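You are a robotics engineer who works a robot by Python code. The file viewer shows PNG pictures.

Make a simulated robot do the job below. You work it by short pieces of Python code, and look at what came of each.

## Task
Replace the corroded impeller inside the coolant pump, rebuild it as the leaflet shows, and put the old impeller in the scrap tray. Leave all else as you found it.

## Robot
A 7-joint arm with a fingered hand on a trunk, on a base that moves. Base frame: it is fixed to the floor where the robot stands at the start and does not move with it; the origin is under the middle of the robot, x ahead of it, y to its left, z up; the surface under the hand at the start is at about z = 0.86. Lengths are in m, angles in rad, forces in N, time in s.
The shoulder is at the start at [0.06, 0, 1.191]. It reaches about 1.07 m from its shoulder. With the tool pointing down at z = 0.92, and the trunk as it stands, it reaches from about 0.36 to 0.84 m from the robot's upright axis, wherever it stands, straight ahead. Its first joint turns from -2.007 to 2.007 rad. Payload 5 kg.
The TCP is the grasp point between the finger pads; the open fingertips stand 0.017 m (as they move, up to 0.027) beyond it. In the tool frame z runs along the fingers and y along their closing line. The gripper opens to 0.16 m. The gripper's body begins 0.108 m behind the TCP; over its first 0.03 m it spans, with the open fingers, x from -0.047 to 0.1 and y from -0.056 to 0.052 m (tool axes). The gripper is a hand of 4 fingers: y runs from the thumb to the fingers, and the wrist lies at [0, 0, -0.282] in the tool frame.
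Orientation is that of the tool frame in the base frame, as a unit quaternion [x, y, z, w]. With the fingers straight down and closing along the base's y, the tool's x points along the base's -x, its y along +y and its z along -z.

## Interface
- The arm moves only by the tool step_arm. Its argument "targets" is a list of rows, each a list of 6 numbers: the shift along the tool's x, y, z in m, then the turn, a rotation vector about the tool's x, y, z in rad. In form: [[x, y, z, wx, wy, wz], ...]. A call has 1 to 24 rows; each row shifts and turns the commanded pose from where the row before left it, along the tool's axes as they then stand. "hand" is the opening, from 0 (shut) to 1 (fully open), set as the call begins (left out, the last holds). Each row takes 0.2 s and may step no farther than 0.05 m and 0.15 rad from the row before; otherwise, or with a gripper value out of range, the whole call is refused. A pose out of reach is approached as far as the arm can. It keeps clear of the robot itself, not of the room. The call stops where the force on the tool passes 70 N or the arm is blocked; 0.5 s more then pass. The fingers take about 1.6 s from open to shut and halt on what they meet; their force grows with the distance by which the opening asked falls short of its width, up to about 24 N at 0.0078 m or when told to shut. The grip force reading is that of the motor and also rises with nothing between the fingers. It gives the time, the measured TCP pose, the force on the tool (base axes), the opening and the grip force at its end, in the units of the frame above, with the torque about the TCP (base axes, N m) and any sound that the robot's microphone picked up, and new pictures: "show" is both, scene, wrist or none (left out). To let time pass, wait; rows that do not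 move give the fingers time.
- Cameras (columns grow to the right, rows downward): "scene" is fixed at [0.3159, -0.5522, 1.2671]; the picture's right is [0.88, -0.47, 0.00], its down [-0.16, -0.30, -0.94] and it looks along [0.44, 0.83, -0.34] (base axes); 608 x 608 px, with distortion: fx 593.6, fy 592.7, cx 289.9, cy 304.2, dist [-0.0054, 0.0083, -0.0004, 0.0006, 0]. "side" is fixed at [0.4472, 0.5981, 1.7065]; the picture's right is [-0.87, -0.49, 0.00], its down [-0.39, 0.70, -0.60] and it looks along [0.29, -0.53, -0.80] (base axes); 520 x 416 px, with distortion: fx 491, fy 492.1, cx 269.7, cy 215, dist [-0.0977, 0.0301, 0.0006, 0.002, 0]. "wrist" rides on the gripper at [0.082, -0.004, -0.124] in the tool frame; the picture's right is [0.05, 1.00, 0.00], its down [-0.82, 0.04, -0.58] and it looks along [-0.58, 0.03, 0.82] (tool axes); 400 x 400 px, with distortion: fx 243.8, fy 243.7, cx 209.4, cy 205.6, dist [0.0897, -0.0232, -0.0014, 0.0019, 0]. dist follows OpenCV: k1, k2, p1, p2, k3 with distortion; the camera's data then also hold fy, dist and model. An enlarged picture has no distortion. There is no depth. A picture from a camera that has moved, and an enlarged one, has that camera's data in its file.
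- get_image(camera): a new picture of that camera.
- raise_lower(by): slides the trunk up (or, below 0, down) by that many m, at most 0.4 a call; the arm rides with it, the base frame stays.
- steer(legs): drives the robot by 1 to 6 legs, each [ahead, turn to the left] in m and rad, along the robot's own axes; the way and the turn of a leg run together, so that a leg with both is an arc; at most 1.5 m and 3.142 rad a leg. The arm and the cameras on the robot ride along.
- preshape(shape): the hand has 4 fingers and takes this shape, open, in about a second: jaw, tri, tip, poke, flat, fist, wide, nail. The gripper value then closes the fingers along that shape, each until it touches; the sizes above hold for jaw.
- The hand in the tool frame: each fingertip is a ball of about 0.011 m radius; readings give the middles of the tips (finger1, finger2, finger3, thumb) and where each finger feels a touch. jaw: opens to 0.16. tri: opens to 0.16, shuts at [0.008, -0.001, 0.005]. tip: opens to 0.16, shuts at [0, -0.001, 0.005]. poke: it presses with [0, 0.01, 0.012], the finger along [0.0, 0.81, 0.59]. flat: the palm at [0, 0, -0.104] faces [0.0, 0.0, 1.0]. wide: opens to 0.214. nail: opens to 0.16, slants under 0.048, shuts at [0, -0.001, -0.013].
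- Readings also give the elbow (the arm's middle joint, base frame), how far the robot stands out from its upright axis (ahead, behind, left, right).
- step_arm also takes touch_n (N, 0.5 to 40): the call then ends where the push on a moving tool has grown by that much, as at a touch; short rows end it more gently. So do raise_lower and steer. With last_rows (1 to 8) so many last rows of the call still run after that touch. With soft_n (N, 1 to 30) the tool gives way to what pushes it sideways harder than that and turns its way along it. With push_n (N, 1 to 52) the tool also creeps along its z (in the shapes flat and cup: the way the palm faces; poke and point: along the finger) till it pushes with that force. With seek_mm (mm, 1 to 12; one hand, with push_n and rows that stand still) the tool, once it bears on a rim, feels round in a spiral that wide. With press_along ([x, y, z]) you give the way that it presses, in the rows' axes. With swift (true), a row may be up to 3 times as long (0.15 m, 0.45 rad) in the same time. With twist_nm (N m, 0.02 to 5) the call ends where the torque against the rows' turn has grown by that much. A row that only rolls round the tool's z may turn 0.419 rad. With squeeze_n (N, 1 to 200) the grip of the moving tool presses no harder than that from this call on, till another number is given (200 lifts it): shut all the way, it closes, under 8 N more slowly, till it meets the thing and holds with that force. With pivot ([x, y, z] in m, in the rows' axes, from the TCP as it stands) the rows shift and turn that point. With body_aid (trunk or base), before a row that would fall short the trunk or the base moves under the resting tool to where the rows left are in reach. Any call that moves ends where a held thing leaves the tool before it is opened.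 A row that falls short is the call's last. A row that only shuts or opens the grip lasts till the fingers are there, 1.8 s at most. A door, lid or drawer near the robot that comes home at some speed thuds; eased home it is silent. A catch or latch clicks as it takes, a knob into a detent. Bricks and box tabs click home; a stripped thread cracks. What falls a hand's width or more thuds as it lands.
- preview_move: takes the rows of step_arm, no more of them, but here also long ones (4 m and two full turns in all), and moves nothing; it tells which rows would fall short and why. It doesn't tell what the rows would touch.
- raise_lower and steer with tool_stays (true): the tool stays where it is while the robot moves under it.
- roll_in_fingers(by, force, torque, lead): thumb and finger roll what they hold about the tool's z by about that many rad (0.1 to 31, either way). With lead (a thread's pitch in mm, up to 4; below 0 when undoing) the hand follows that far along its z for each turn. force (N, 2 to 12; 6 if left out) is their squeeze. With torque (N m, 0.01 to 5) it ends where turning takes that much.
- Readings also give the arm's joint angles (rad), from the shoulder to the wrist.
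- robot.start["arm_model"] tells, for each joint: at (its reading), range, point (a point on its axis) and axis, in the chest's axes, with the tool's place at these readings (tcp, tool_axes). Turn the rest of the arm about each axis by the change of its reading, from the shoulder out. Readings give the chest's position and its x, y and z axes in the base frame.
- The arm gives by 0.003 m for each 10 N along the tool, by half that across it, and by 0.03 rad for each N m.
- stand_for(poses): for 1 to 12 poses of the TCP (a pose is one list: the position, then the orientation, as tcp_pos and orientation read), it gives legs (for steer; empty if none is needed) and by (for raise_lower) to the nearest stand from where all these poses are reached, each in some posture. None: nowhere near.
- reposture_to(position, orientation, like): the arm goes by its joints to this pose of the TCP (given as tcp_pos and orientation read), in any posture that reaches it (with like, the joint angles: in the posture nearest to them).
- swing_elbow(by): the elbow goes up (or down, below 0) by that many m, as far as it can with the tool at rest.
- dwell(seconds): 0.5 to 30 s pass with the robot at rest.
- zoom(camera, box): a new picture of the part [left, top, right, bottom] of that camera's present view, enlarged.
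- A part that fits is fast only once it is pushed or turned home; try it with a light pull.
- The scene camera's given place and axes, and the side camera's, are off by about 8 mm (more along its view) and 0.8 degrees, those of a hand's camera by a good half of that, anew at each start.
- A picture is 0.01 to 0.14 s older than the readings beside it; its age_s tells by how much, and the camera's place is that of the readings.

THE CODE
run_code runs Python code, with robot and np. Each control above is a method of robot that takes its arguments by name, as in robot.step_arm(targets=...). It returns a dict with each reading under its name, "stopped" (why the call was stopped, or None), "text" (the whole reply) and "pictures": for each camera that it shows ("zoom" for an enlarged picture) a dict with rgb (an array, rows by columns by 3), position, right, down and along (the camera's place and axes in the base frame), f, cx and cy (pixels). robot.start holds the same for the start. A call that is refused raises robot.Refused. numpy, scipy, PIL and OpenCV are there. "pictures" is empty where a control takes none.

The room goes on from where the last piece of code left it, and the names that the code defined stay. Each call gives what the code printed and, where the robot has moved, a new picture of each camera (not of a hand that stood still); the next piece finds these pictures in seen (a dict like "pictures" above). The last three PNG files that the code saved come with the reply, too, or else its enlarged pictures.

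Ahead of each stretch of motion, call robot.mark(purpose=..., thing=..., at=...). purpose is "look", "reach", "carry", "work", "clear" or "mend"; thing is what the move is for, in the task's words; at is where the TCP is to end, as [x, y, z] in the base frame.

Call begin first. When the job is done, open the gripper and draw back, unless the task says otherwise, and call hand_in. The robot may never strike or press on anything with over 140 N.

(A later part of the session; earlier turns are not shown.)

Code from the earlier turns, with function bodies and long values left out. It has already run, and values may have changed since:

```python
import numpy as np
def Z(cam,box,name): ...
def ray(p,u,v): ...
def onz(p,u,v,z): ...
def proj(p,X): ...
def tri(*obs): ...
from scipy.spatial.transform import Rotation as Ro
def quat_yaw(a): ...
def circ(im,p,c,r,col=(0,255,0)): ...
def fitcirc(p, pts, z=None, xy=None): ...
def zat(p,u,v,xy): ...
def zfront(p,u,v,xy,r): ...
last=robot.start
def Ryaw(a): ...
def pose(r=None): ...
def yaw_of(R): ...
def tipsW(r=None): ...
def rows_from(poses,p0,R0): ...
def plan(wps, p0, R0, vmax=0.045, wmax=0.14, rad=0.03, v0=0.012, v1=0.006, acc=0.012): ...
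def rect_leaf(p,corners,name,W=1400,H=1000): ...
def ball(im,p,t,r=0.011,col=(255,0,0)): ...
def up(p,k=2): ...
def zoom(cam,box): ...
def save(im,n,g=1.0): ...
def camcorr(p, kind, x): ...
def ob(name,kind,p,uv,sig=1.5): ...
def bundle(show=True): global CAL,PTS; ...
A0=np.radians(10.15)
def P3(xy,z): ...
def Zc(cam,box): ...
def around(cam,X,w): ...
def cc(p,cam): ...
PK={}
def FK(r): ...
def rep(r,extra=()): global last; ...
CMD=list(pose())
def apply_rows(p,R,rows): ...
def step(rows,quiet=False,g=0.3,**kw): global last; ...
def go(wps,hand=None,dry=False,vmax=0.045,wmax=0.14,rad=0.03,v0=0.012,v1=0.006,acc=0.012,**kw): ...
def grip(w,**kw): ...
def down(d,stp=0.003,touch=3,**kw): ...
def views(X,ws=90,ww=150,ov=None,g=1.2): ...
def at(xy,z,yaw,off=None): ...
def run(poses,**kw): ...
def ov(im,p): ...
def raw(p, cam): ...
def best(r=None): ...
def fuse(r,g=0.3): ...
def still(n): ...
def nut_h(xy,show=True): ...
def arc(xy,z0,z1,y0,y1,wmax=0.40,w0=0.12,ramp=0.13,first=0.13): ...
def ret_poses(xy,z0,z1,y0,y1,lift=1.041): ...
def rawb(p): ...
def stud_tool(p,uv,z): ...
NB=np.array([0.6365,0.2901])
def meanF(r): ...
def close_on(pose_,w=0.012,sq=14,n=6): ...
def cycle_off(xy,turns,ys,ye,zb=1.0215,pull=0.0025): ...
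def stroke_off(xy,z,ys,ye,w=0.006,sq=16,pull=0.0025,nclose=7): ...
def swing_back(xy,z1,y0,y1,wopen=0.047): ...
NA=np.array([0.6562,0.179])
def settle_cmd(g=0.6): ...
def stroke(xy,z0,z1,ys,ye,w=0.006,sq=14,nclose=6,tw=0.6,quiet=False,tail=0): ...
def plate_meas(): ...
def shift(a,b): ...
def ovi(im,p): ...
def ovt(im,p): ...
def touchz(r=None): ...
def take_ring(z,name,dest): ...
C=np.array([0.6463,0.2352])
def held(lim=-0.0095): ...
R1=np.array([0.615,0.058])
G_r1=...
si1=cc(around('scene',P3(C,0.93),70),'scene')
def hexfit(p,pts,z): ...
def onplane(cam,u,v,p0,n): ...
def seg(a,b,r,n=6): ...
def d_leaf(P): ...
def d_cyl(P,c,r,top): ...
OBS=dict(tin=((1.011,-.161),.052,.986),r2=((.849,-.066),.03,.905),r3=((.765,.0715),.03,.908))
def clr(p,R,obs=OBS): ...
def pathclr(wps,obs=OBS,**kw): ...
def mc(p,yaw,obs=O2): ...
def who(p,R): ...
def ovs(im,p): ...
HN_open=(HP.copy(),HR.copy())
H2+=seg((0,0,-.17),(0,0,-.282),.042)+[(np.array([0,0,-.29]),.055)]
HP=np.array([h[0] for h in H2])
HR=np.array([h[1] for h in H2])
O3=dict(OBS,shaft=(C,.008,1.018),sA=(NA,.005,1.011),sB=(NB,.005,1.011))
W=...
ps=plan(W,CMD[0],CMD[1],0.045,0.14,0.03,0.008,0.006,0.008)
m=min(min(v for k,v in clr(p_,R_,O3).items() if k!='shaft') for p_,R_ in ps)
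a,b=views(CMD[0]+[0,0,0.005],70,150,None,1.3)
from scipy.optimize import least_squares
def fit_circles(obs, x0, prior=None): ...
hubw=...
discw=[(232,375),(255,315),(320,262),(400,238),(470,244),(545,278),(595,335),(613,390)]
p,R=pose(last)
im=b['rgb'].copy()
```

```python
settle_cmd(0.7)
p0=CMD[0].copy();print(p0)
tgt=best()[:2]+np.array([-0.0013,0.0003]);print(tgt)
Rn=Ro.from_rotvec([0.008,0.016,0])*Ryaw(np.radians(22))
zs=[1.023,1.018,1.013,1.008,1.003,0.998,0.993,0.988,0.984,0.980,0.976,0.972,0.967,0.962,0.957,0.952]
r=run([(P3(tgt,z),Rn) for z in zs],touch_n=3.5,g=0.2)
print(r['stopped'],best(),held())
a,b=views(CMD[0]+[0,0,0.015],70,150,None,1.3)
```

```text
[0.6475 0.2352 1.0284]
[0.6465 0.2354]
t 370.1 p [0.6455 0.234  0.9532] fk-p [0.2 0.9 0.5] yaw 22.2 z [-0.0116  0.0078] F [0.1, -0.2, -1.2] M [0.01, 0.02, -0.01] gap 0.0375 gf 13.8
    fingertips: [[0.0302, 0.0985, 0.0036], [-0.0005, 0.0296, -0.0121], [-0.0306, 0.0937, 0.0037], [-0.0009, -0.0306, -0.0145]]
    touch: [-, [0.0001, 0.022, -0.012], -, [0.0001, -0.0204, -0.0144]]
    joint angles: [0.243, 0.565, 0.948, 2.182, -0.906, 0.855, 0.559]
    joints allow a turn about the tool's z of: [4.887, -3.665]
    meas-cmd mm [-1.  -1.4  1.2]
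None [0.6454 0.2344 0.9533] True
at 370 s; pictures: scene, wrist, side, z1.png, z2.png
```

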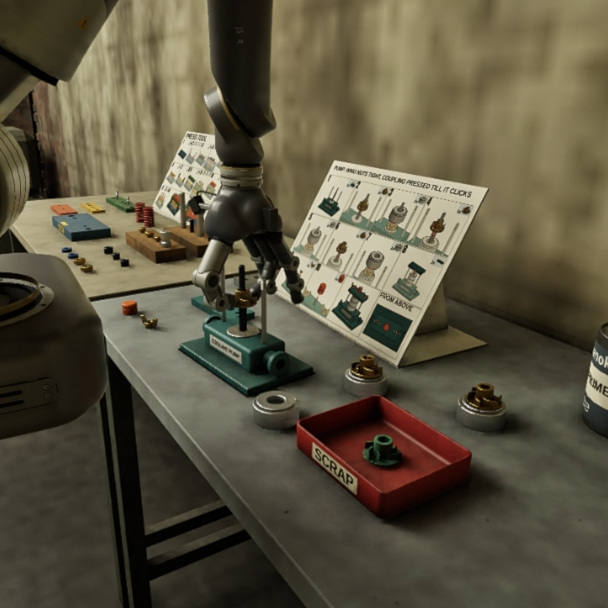

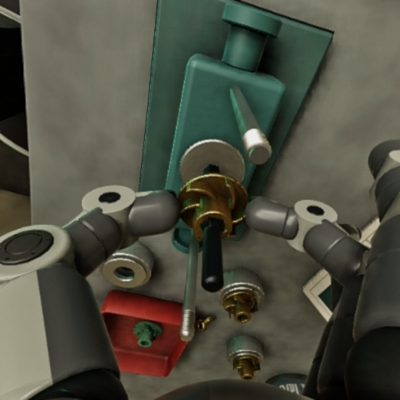

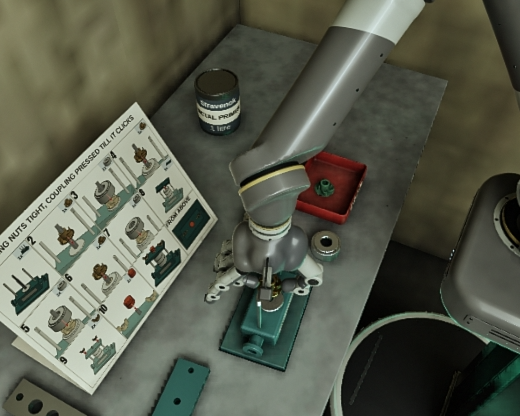

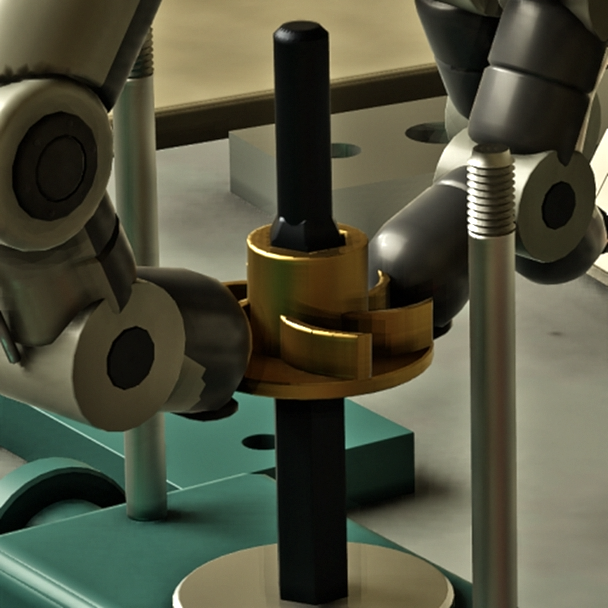

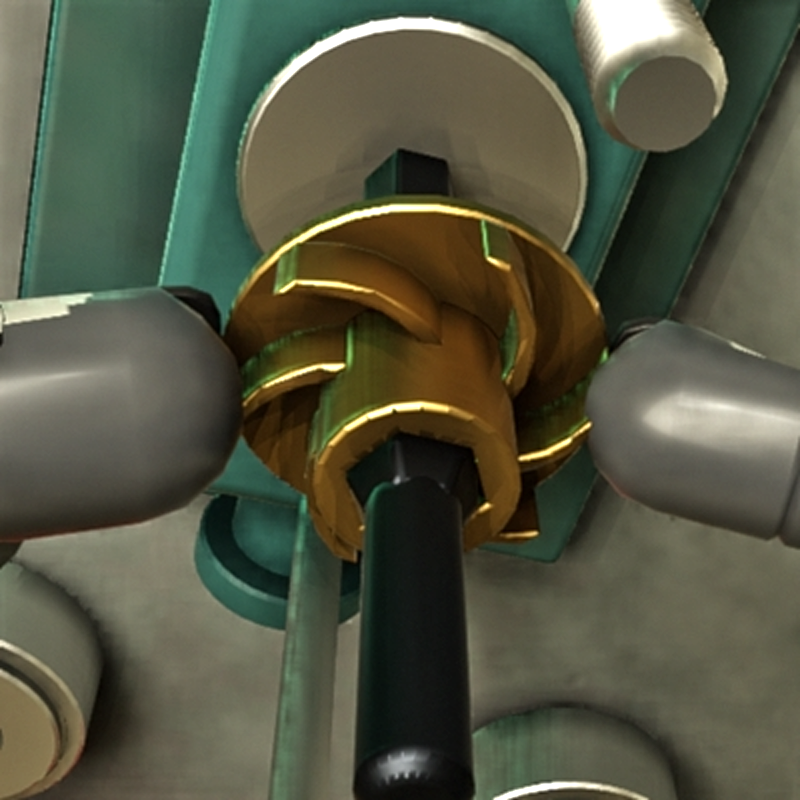

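```python
xy=CMD[0][:2]+[0.0004,0.0003]
zs=[0.947,0.942,0.937,0.932,0.927,0.922,0.918,0.915,0.913,0.9115]
r=run([(P3(xy,z),Rn) for z in zs],touch_n=2.5,g=0.2)
print(r['stopped'],best(),held())
a,b=views(P3(C,0.925),70,150,None,1.3)
```

```text
t 371.1 p [0.6459 0.2349 0.9508] fk-p [ 0.5  0.3 -0.3] yaw 22.2 z [-0.0116  0.0078] F [-1.3, -1.1, -0.9] M [-0.03, 0.04, 0.01] gap 0.0369 gf 14.2
    fingertips: [[0.0302, 0.0985, 0.0036], [-0.0005, 0.0296, -0.0121], [-0.0306, 0.0937, 0.0037], [-0.0009, -0.0306, -0.0145]]
    touch: [-, [-0.0002, 0.0224, -0.0122], -, [0.001, -0.0214, -0.0133]]
    joint angles: [0.236, 0.571, 0.939, 2.182, -0.911, 0.846, 0.565]
    joints allow a turn about the tool's z of: [4.887, -3.665]
    stopped in row 2: the force on the tool changed by as much as was asked; the commanded pose now lies on the row's line, as far along as the tool got
    meas-cmd mm [-0.5 -0.4 -0. ]
stopped in row 2: the force on the tool changed by as much as was asked; the commanded pose now lies on the row's line, as far along as the tool got [0.6459 0.2351 0.9504] False
at 371 s; pictures: scene, wrist, side, z1.png, z2.png
```

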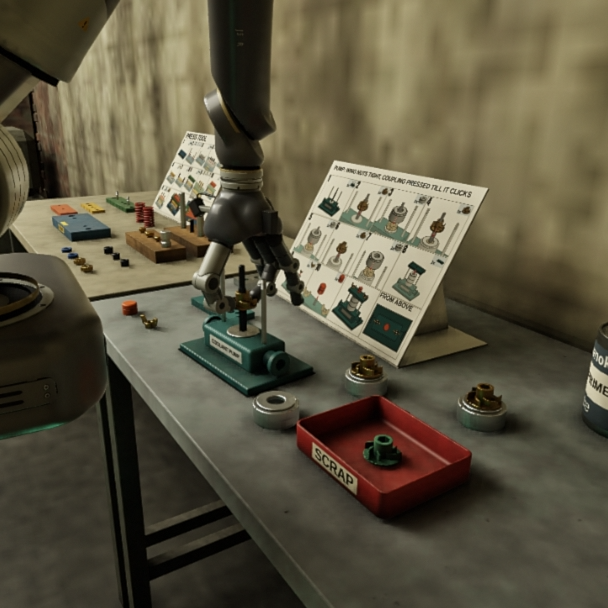

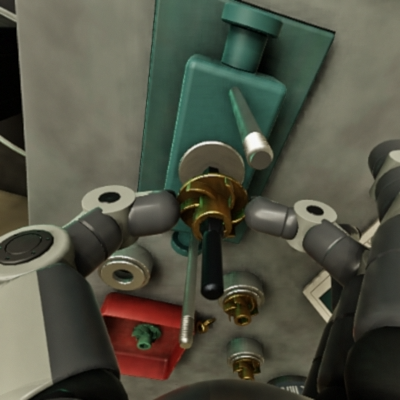

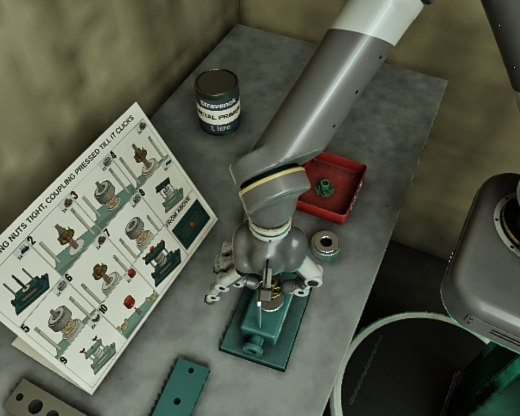

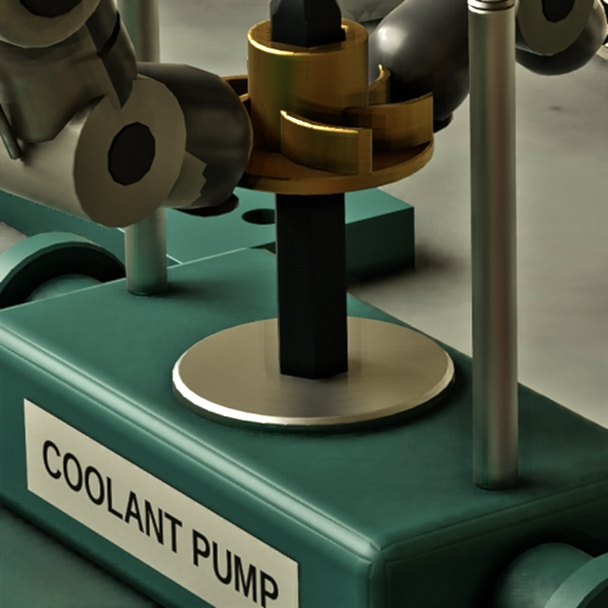

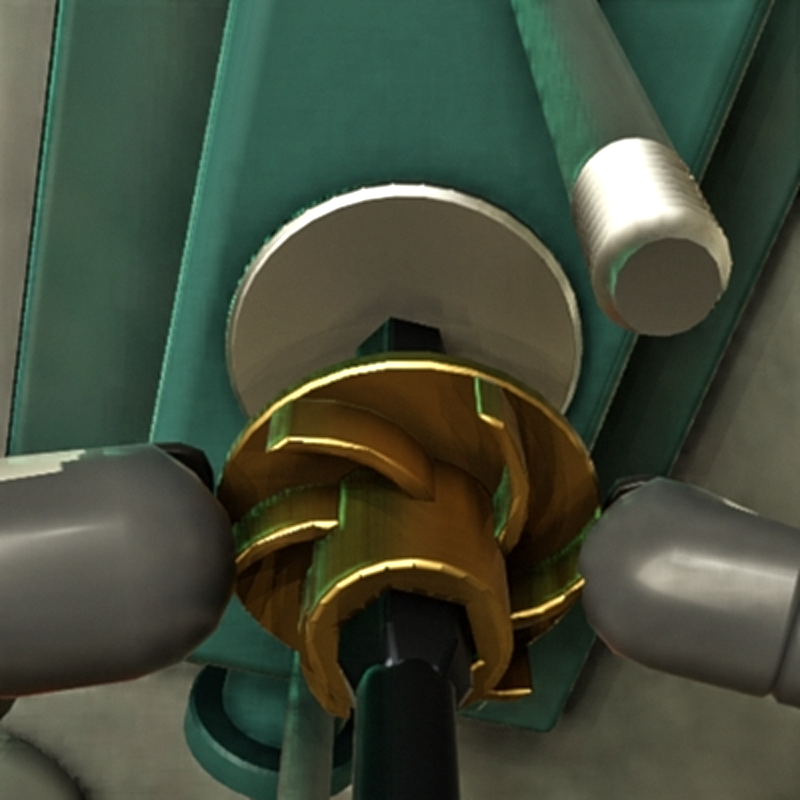

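```python
xy=CMD[0][:2]+[-0.0004,-0.0004]
zs=[0.946,0.941,0.936,0.931,0.926,0.922,0.918,0.915,0.913]
r=run([(P3(xy,z),Rn) for z in zs],touch_n=4.5,g=0.2)
print(r['stopped'],best(),held())
a,b=views(P3(C,0.925),70,150,None,1.3)
```

```text
t 373.2 p [0.6455 0.2352 0.9127] fk-p [ 0.  -0.2 -0.1] yaw 22.2 z [-0.0116  0.0078] F [-0.2, -0.3, 1.0] M [0.03, 0.0, -0.03] gap 0.037 gf 14.3
    fingertips: [[0.0307, 0.095, 0.0047], [-0.0005, 0.0296, -0.0121], [-0.0306, 0.0937, 0.0037], [-0.0009, -0.0306, -0.0145]]
    touch: [-, [-0.0005, 0.0224, -0.0112], -, [0.0006, -0.0202, -0.0141]]
    joint angles: [0.155, 0.635, 0.841, 2.19, -0.981, 0.763, 0.663]
    joints allow a turn about the tool's z of: [4.712, -3.84]
    meas-cmd mm [-0.4  0.3 -0.3]
None [0.6453 0.2351 0.9124] True
at 373 s; pictures: scene, wrist, side, z1.png, z2.png
```

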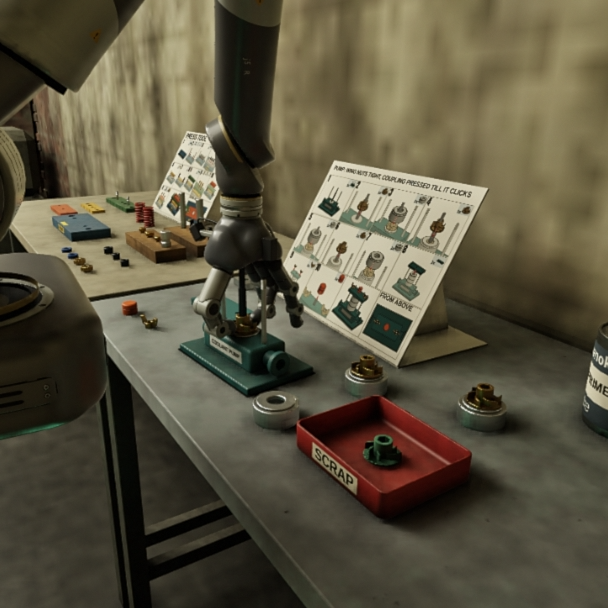

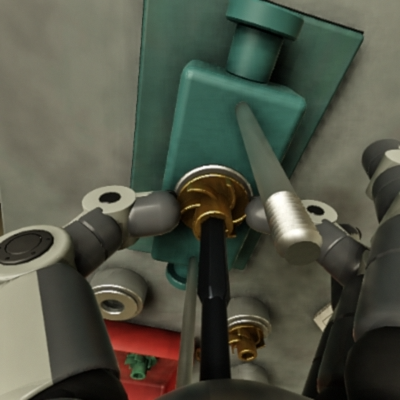

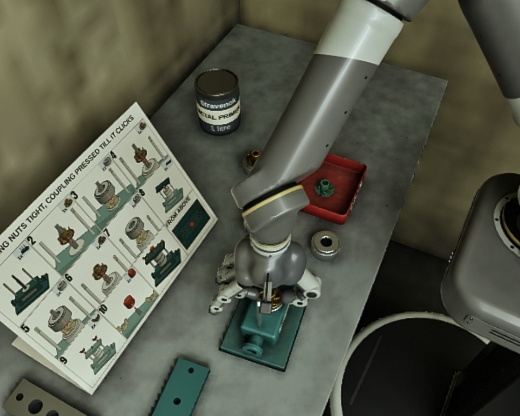

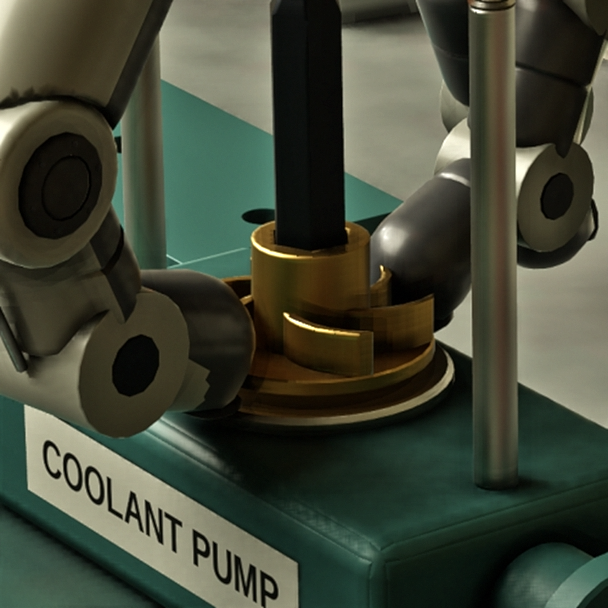

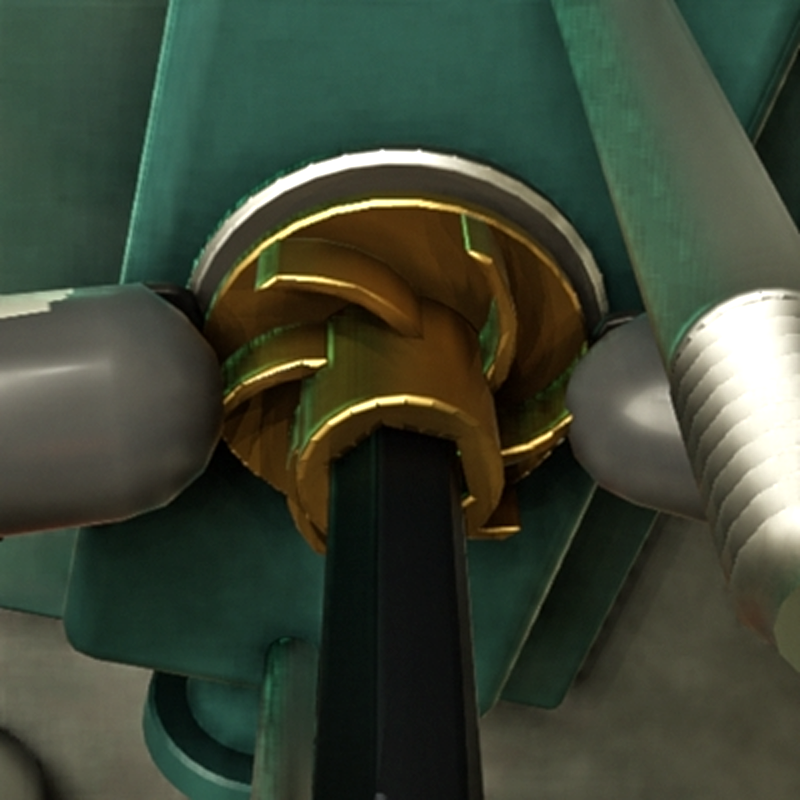

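```python
robot.mark(purpose='clear',thing='new impeller',at=[C[0],C[1],1.035])
r=step([[0,0,-0.001,0,0,0]]+still(3),hand=0.054/0.16,g=0.2)
a,b=views(P3(C,0.925),70,150,None,1.3);save(a['rgb'],'z3',1.3)
print(R1,PK.keys())
robot.mark(purpose='reach',thing='ring',at=[0.6158,0.0569,0.8822])
W=[(P3(C,0.95),Ryaw(np.radians(20))),(P3(C,1.05),Ryaw(np.radians(15))),(np.array([0.618,0.075,1.04]),Ryaw(0.03)),(np.array([0.6158,0.0569,0.985]),Ryaw(0))]
HP,HR=HN_open
O4=dict(shaft=(C,.008,1.018),sA=(NA,.005,1.011),sB=(NB,.005,1.011))
ps=plan(W,CMD[0],CMD[1],0.045,0.14,0.025,0.012,0.006,0.012)
for p_,R_ in ps: print(p_.round(3),clr(p_,R_,O4))
```

```text
t 374.4 p [0.6455 0.2357 0.9137] fk-p [ 0.1 -0.9  0.6] yaw 22.2 z [-0.0116  0.0078] F [-0.2, 0.1, 3.9] M [-0.01, -0.01, 0.01] gap 0.0517 gf 0.0
    mean force: [-0.13, -0.22, 1.14]
    fingertips: [[0.0309, 0.117, -0.0079], [-0.0004, 0.0359, -0.0085], [-0.03, 0.1178, -0.0087], [0.0002, -0.0397, -0.0094]]
    touch: [-, [-0.006, 0.0319, 0.0044], -, [-0.0062, -0.0327, 0.004]]
    joint angles: [0.159, 0.632, 0.845, 2.19, -0.977, 0.766, 0.66]
    joints allow a turn about the tool's z of: [4.712, -3.84]
    meas-cmd mm [-0.3  0.8 -0.2]
[0.615 0.058] dict_keys(['coup', 'coup_pose', 'nutB', 'nutB_z', 'nutA', 'plate', 'plate_pose', 'plate_open', 'r3', 'r3_pose', 'r3_open', 'i3_pose', 'i3_open', 'r2_pose', 'r2_open', 'i2_pose', 'i2_open', 'r1_pose', 'r1_open'])
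[0.646 0.235 0.93 ] {'leaf': 94, 'shaft': 15, 'sA': 31, 'sB': 23}
[0.646 0.235 0.956] {'leaf': 106, 'shaft': 15, 'sA': 46, 'sB': 42}
[0.646 0.235 0.991] {'leaf': 123, 'shaft': 15, 'sA': 47, 'sB': 45}
[0.646 0.235 1.032] {'leaf': 142, 'shaft': 25, 'sA': 57, 'sB': 55}
[0.641 0.203 1.048] {'leaf': 155, 'shaft': 40, 'sA': 46, 'sB': 85}
[0.633 0.162 1.045] {'leaf': 160, 'shaft': 62, 'sA': 36, 'sB': 111}
[0.626 0.122 1.043] {'leaf': 166, 'shaft': 89, 'sA': 54, 'sB': 141}
[0.62  0.084 1.038] {'leaf': 172, 'shaft': 119, 'sA': 75, 'sB': 168}
[0.617 0.067 1.014] {'leaf': 163, 'shaft': 121, 'sA': 82, 'sB': 163}
[0.616 0.06  0.995] {'leaf': 155, 'shaft': 109, 'sA': 87, 'sB': 155}
[0.616 0.057 0.985] {'leaf': 151, 'shaft': 104, 'sA': 85, 'sB': 152}
at 374 s; pictures: scene, wrist, side, z1.png, z2.png, z3.png
```

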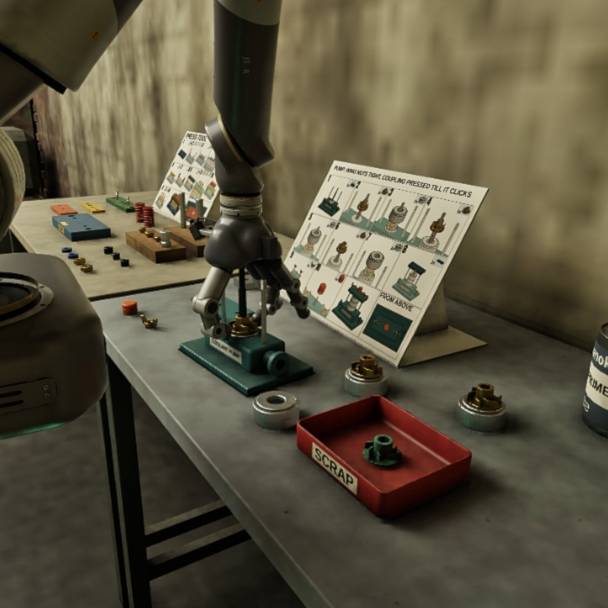

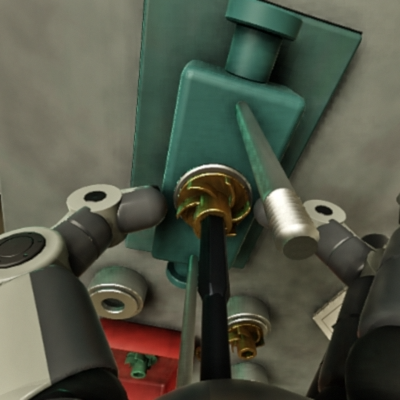

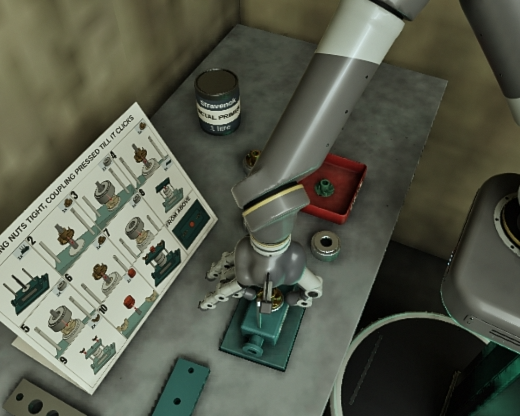

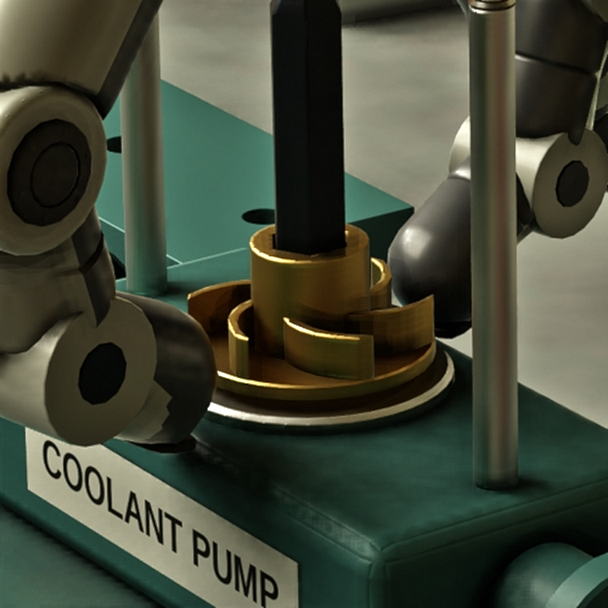

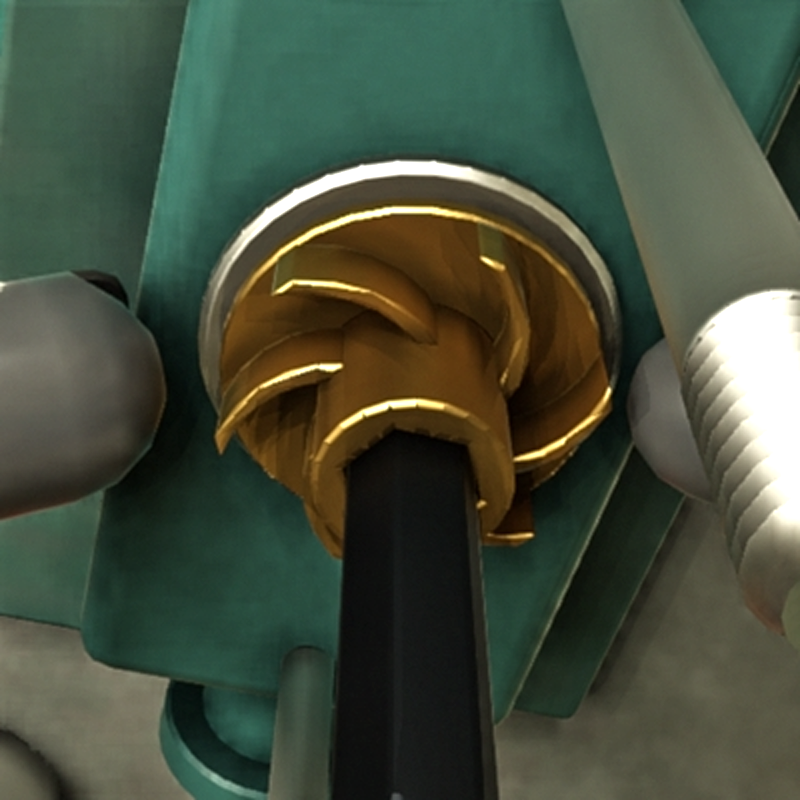

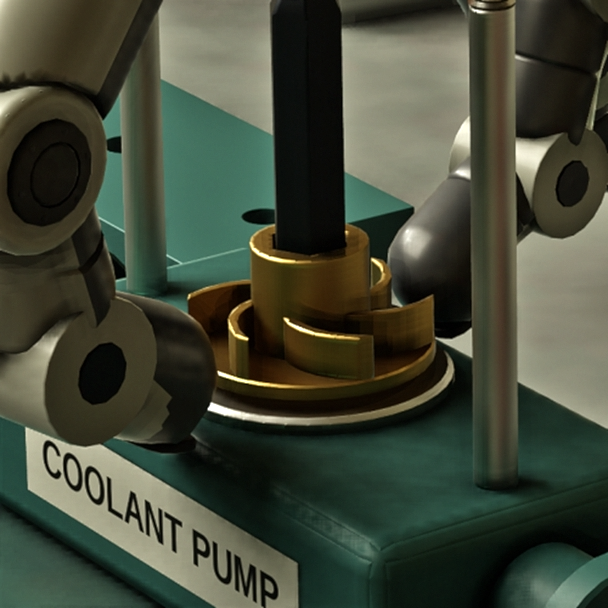

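```python
print('hub top',zat(a,310,243,C),' boss top',zat(a,314,371,C))
print('disc front-bottom edge',onz(a,313,398,0.9155),np.linalg.norm(onz(a,313,398,0.9155)[:2]-C))
cand=[k for k,v in globals().items() if isinstance(v,dict) and 'rgb' in v]
print([(k,globals()[k]['rgb'].shape[:2],round(globals()[k]['f']),np.round(globals()[k]['position'],2).tolist()) for k in cand])
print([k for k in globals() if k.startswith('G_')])
im=a['rgb'].copy()
for z,rr,col in((0.913,0.025,(0,255,0)),(0.913,0.022,(255,0,0)),(0.937,0.0104,(255,0,0))): circ(im,a,[C[0]+0.0007,C[1]-0.0004,z],rr,col)
save(im,'z1',1.4)
```

```text
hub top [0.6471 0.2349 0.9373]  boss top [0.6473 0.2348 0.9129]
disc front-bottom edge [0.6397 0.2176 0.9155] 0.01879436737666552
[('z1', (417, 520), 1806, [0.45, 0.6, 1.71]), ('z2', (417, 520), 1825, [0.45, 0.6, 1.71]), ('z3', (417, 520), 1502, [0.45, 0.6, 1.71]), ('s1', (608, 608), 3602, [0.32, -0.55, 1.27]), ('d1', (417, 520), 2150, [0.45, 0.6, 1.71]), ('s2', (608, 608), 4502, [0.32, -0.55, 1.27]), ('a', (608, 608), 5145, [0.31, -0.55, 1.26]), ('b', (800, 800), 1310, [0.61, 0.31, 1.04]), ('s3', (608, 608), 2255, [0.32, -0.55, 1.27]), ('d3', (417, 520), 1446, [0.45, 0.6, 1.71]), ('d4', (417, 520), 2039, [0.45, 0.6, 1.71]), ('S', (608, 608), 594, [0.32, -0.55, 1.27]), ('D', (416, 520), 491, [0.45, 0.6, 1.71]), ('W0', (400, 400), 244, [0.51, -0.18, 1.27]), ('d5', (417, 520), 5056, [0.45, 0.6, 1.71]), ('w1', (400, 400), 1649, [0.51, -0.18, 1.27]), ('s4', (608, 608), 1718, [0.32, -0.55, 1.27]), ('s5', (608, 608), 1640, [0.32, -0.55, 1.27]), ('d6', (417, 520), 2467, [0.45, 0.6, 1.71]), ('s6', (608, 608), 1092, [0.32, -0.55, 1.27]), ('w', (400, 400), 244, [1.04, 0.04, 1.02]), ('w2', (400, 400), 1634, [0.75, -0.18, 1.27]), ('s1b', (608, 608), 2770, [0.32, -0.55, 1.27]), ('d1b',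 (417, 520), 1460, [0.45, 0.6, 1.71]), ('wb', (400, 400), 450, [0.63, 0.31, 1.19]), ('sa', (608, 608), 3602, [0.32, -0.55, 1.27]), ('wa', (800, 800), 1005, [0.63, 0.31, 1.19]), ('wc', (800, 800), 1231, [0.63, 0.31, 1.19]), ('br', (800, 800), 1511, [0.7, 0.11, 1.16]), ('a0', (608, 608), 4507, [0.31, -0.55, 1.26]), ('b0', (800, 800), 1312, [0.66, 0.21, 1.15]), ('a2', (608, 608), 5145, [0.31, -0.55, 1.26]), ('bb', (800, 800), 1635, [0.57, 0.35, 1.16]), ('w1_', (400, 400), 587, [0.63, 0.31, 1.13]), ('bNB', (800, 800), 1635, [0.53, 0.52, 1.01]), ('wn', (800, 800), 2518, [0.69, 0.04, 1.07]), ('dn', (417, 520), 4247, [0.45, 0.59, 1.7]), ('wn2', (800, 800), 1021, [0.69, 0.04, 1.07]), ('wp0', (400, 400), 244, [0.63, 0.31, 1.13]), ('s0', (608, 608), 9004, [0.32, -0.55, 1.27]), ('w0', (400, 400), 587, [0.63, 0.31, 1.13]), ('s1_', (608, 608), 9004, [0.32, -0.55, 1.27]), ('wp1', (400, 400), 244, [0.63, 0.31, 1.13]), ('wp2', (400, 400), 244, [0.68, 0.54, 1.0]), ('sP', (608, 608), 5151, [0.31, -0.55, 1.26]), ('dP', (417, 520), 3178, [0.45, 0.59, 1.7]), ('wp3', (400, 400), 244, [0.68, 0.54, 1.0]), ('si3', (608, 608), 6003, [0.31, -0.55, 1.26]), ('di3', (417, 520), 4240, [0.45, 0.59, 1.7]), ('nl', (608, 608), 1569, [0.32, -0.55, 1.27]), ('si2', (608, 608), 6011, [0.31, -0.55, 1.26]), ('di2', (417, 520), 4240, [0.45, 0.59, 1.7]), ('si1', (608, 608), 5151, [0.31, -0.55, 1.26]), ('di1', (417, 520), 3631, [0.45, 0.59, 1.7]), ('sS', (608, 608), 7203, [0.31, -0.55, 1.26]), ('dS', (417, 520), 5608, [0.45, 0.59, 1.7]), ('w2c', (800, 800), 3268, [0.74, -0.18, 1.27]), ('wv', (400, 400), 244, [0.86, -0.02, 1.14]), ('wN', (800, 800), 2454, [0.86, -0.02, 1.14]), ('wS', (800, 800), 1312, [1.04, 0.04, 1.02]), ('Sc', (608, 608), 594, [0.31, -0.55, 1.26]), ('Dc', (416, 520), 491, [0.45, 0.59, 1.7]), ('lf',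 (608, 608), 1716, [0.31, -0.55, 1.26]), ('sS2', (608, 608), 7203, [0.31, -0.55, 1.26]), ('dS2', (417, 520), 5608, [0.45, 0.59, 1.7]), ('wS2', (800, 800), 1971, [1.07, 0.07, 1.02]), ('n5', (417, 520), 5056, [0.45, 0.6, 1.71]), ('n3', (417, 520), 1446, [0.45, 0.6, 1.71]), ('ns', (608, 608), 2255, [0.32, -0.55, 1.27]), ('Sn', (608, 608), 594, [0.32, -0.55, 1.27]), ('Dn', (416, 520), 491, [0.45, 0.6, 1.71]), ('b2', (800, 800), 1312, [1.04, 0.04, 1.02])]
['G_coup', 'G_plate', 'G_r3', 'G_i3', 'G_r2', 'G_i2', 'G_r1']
at 374 s; pictures: z1.png
```

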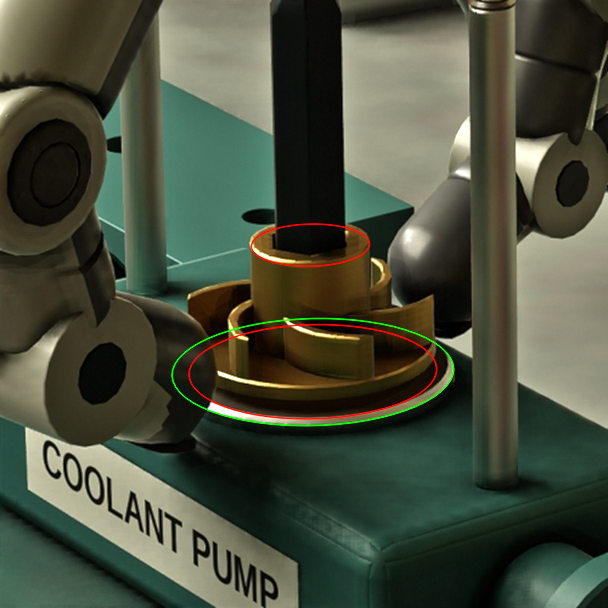

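```python
im=si1['rgb'].copy()
for z,rr,col in ((0.913,0.025,(0,255,0)),(0.913,0.022,(255,0,0)),(0.937,0.0104,(255,0,0))): circ(im,si1,[C[0]+0.0007,C[1]-0.0004,z],rr,col)
save(im,'z3',1.4)
r=go(W,rad=0.025)
r=robot.preshape(shape='jaw');rep(r)
def ovr(im,p):
    circ(im,p,[*R1c,0.8615],0.029);circ(im,p,[*R1c,0.8865],0.025,(255,0,0))
R1c=np.array([0.6158,0.0569])
a,b=views(P3(R1c,0.875),70,110,ovr,1.3)
print(PK['r1_pose'])
```

```text
t 377.1 p [0.6163 0.0585 0.9817] fk-p [-0.2 -0.9  0.2] yaw -0.2 z [-0.0056  0.0028] F [0.5, 0.1, 0.5] M [0.0, -0.02, -0.04] gap 0.0541 gf 0.2
    fingertips: [[0.0305, 0.1238, -0.0154], [-0.0003, 0.0369, -0.0076], [-0.0294, 0.124, -0.015], [-0.0002, -0.0403, -0.0093]]
    joint angles: [0.866, 0.243, 1.098, 2.445, -0.559, 0.723, 0.344]
    joints allow a turn about the tool's z of: [2.793, -3.84]
    meas-cmd mm [ 0.5  1.6 -3.3]
t 378.0 p [0.6164 0.0583 0.9819] fk-p [ 0.  -0.4  0.4] yaw -0.2 z [-0.0057  0.    ] F [-0.2, 0.8, 0.0] M [0.0, 0.01, 0.0] gap 0.1596 gf 0.0
    fingertips: [[0.0297, 0.092, 0.0063], [-0.0005, 0.0872, 0.0067], [-0.0296, 0.092, 0.0054], [0.0006, -0.09, 0.0046]]
    joint angles: [0.866, 0.241, 1.1, 2.445, -0.559, 0.723, 0.344]
(array([0.6158, 0.0569, 0.8822]), np.float64(0.0028328536118376038))
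at 378 s; pictures: scene, wrist, side, z3.png, z1.png, z2.png
```

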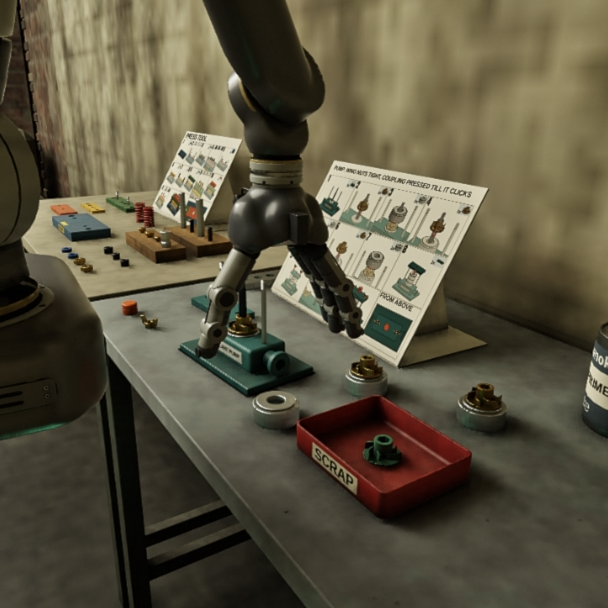

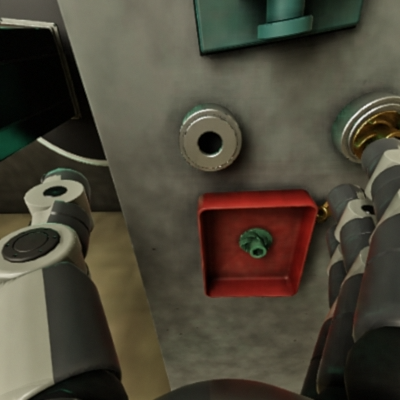

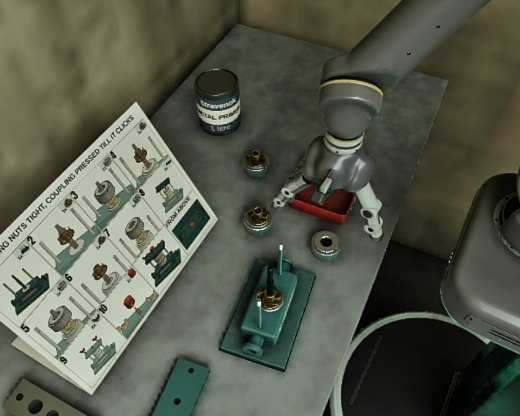

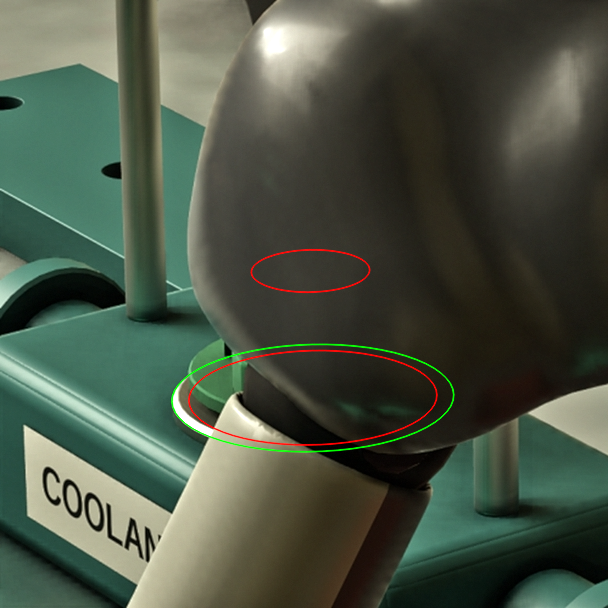

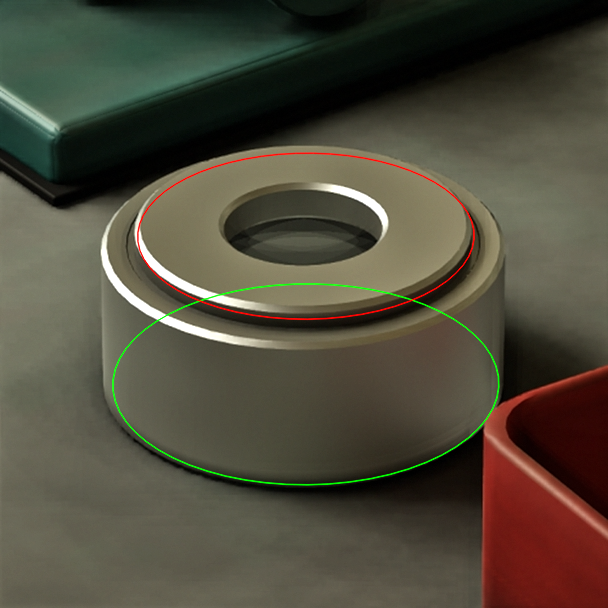

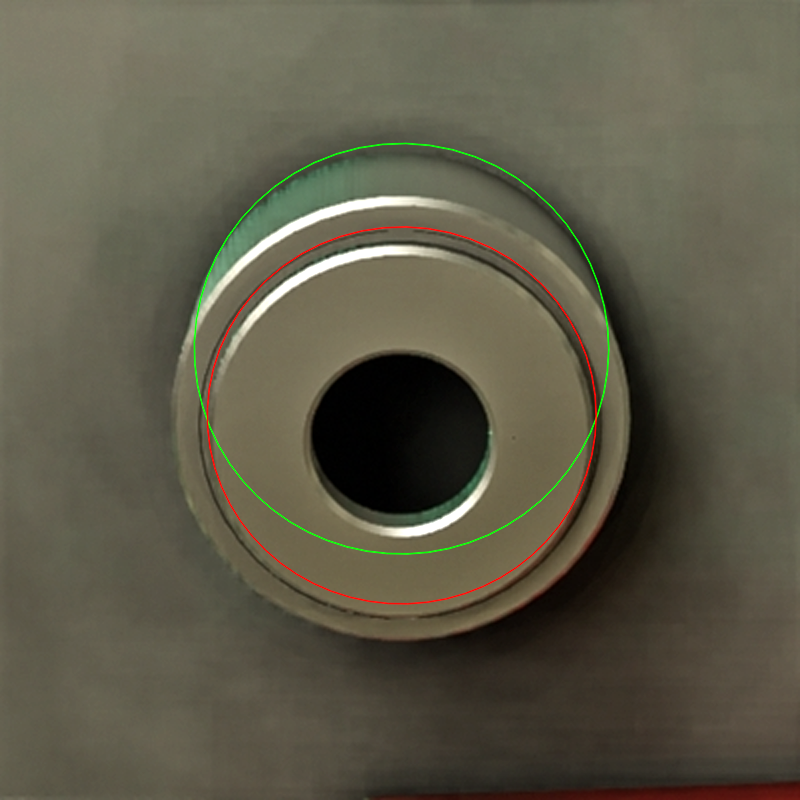

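```python
settle_cmd(0.7)
r=go([(np.array([0.6160,0.0565,0.93]),Ryaw(0)),(np.array([0.6160,0.0565,0.8825]),Ryaw(0))],hand=0.076/0.16,vmax=0.022,acc=0.008,v0=0.008,v1=0.004)
settle_cmd(0.6)
r=step(rows_from([(np.array([0.6160,0.0565,0.8822]),Ryaw(0))],*CMD)+still(8),hand=0,squeeze_n=200,g=0.1)
t=touchz();ok=bool(t[1] and t[3]) and not r['stopped'];print(ok)
robot.mark(purpose='carry',thing='ring',at=[C[0],C[1],0.9314])
if ok:
    W=[(np.array([0.616,0.057,0.93]),Ryaw(0)),(np.array([0.621,0.085,1.03]),Ryaw(0.04)),(np.array([0.634,0.165,1.068]),Ryaw(0.12)),(P3(C,1.062),Ryaw(A0)),(P3(C,1.045),Ryaw(A0))]
    r=go(W,rad=0.03,v0=0.006,acc=0.009)
def ovp(im,p):
    circ(im,p,[*C,0.913],0.025);
a,b=views(CMD[0]+[0,0,-0.015],80,170,ovp,1.3)
print(best(),G_r1[0] if isinstance(G_r1,(tuple,list)) else G_r1.keys())
```

```text
t 379.9 p [0.6114 0.0558 0.8832] fk-p [ 1.6 -1.2  0.8] yaw -0.2 z [-0.0042 -0.0014] F [-0.4, 0.8, -1.0] M [-0.01, 0.02, 0.01] gap 0.0785 gf 2.7
    fingertips: [[0.0297, 0.0465, 0.006], [0.0001, 0.0471, 0.0053], [-0.0301, 0.0479, 0.0062], [0.0002, -0.0538, 0.0042]]
    joint angles: [0.445, 0.483, 0.648, 2.477, -0.949, 0.452, 0.831]
    joints allow a turn about the tool's z of: [4.363, -4.014]
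    meas-cmd mm [-4.6 -0.7  0.7]
t 382.2 p [0.6174 0.0546 0.8837] fk-p [-0.1  0.7  0.1] yaw -0.2 z [-0.0014 -0.0014] F [0.6, 0.0, 0.2] M [0.0, 0.02, -0.04] gap 0.0462 gf 22.5
    mean force: [-0.1, 0.26, 0.09]
    fingertips: [[0.0294, 0.026, 0.006], [-0.0004, 0.0383, 0.0073], [-0.0298, 0.0198, 0.0065], [0.0002, -0.0416, 0.0033]]
    touch: [[0.0226, 0.0201, 0.0062], [0.0017, 0.0286, 0.0066], [-0.0221, 0.0145, 0.0066], [0.0016, -0.0315, 0.0034]]
    joint angles: [0.443, 0.489, 0.648, 2.466, -0.949, 0.459, 0.826]
    joints allow a turn about the tool's z of: [4.363, -4.014]
    meas-cmd mm [ 1.4 -1.9  1.5]
True
t 384.9 p [0.649  0.2347 1.0455] fk-p [0.7 0.6 0.2] yaw 10.1 z [0.0013 0.0015] F [-1.0, 0.7, -0.9] M [-0.01, 0.01, -0.04] gap 0.044 gf 23.9
    fingertips: [[0.0303, 0.0253, 0.0059], [-0.0004, 0.0368, 0.0059], [-0.0294, 0.0182, 0.0063], [0.0003, -0.0386, 0.0037]]
    touch: [[0.0237, 0.0197, 0.0051], [0.0018, 0.0299, 0.0065], [-0.0238, 0.0146, 0.0062], [0.0022, -0.0304, 0.0042]]
    joint angles: [0.401, 0.384, 1.124, 2.121, -0.731, 1.049, 0.525]
    joints allow a turn about the tool's z of: [2.793, -3.84]
    meas-cmd mm [ 2.7 -0.5  0.5]
[0.6491 0.235  1.0454] dict_keys(['best', 'cmd', 'tips', 'img'])
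at 385 s; pictures: scene, wrist, side, z1.png, z2.png
```

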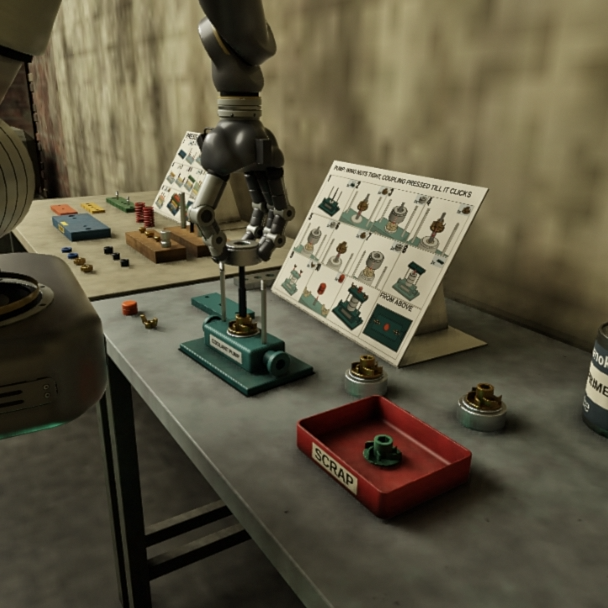

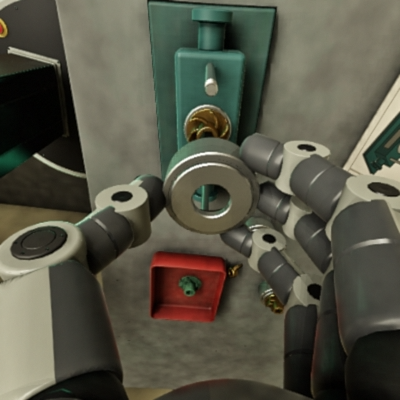

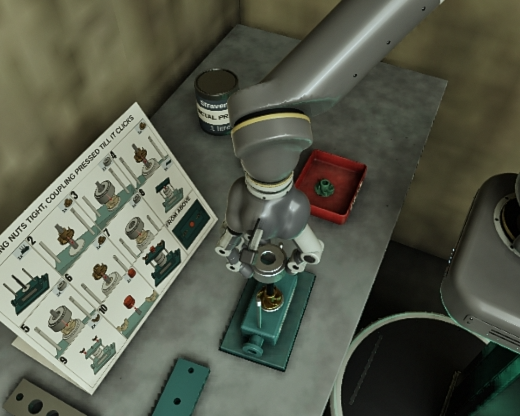

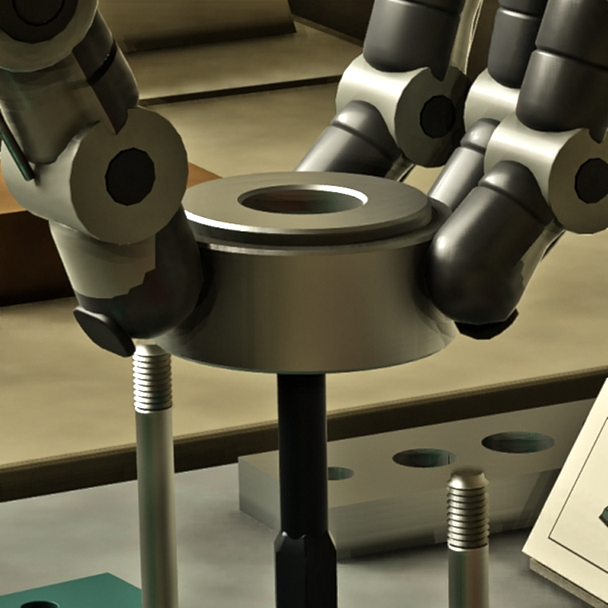

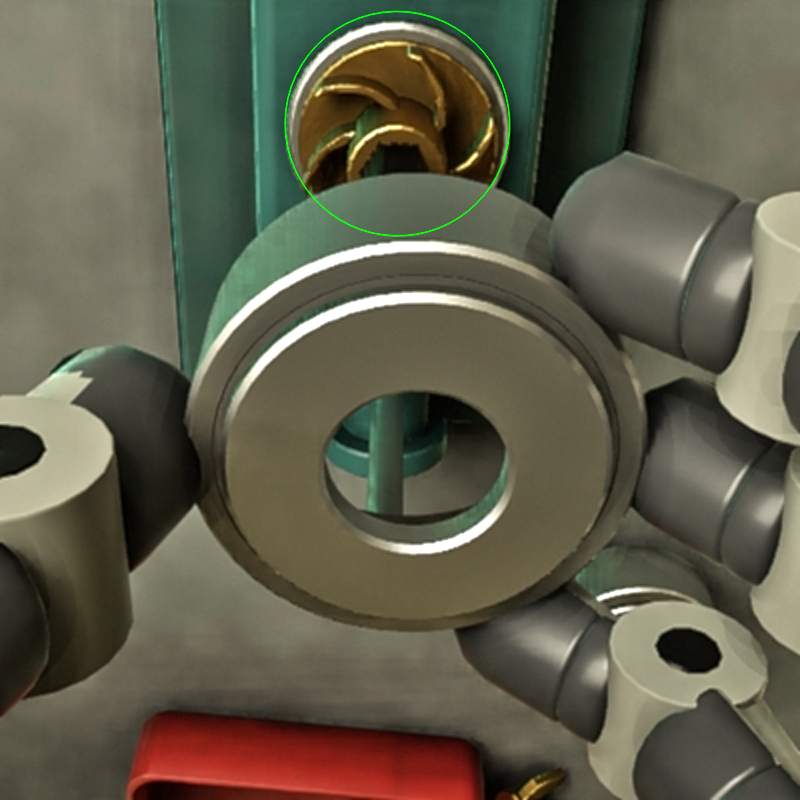

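```python
def ringc(r=None):
    t=np.array((r or last)['fingertips'])[:,:2]
    s=least_squares(lambda x:np.linalg.norm(t-x[:2],axis=1)-x[2],[0,0,0.038]);return s.x
def ring_tool(p,pts,r_,z_tool):
    # centre (tool frame) of a circle seen in wrist picture p lying at z_tool
    pp,RR=pose(last);P=np.array([RR.inv().apply(onplane(p,u,v,pp+RR.apply([0,0,z_tool]),RR.apply([0,0,1]))-pp)[:2] for u,v in pts])
    s=least_squares(lambda x:np.linalg.norm(P-x[:2],axis=1)-x[2],[0,0,r_]);return s.x
rc=ringc();print(rc.round(4), G_r1['best'],G_r1['tips'],ringc({'fingertips':G_r1['tips']}).round(4))
for zt in (-0.001,0.0,0.001): print(ring_tool(b,[(186,425),(230,320),(320,257),(415,240),(510,258),(600,325),(646,430),(620,535),(520,612),(415,632),(300,605),(215,525)],0.03,zt).round(4))
tg=np.array(C)-Ryaw(A0).apply([rc[0],rc[1],0])[:2];print(tg)
settle_cmd(0.7)
r=go([(P3(tg,1.03),Ryaw(A0)),(P3(tg,0.965),Ryaw(A0))],vmax=0.012,acc=0.004,v0=0.005,v1=0.003)
print(best(),ringc().round(4))
a,b=views(P3(C,0.935),80,170,None,1.3)
```

```text
[ 0.0031 -0.0009  0.0378] [0.6475 0.2347 0.9313] [[ 0.0296  0.0225  0.0052]
 [ 0.      0.0399  0.0063]
 [-0.0307  0.0218  0.0068]
 [-0.0004 -0.0399  0.0037]] [-0.0003 -0.0006  0.0388]
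[0.0014 0.0003 0.0297]
[0.0008 0.0003 0.03  ]
[0.0001 0.0004 0.0302]
[0.6477 0.2323]
t 387.0 p [0.6482 0.232  0.9654] fk-p [-0.8  1.4 -0.1] yaw 10.1 z [0.0013 0.0015] F [-0.4, 0.0, -2.6] M [-0.01, -0.02, 0.02] gap 0.0442 gf 24.4
    fingertips: [[0.0303, 0.0253, 0.0059], [-0.0004, 0.0368, 0.0059], [-0.0294, 0.0182, 0.0063], [0.0003, -0.0386, 0.0037]]
    touch: [[0.0236, 0.02, 0.0066], [0.0019, 0.0297, 0.0061], [-0.0242, 0.0135, 0.0059], [0.0016, -0.0308, 0.0038]]
    joint angles: [0.234, 0.52, 0.937, 2.182, -0.862, 0.86, 0.733]
    joints allow a turn about the tool's z of: [4.712, -3.84]
    meas-cmd mm [ 0.5 -0.3  0.4]
[0.6476 0.2327 0.9651] [ 0.0031 -0.0009  0.0378]
at 387 s; pictures: scene, wrist, side, z1.png, z2.png
```

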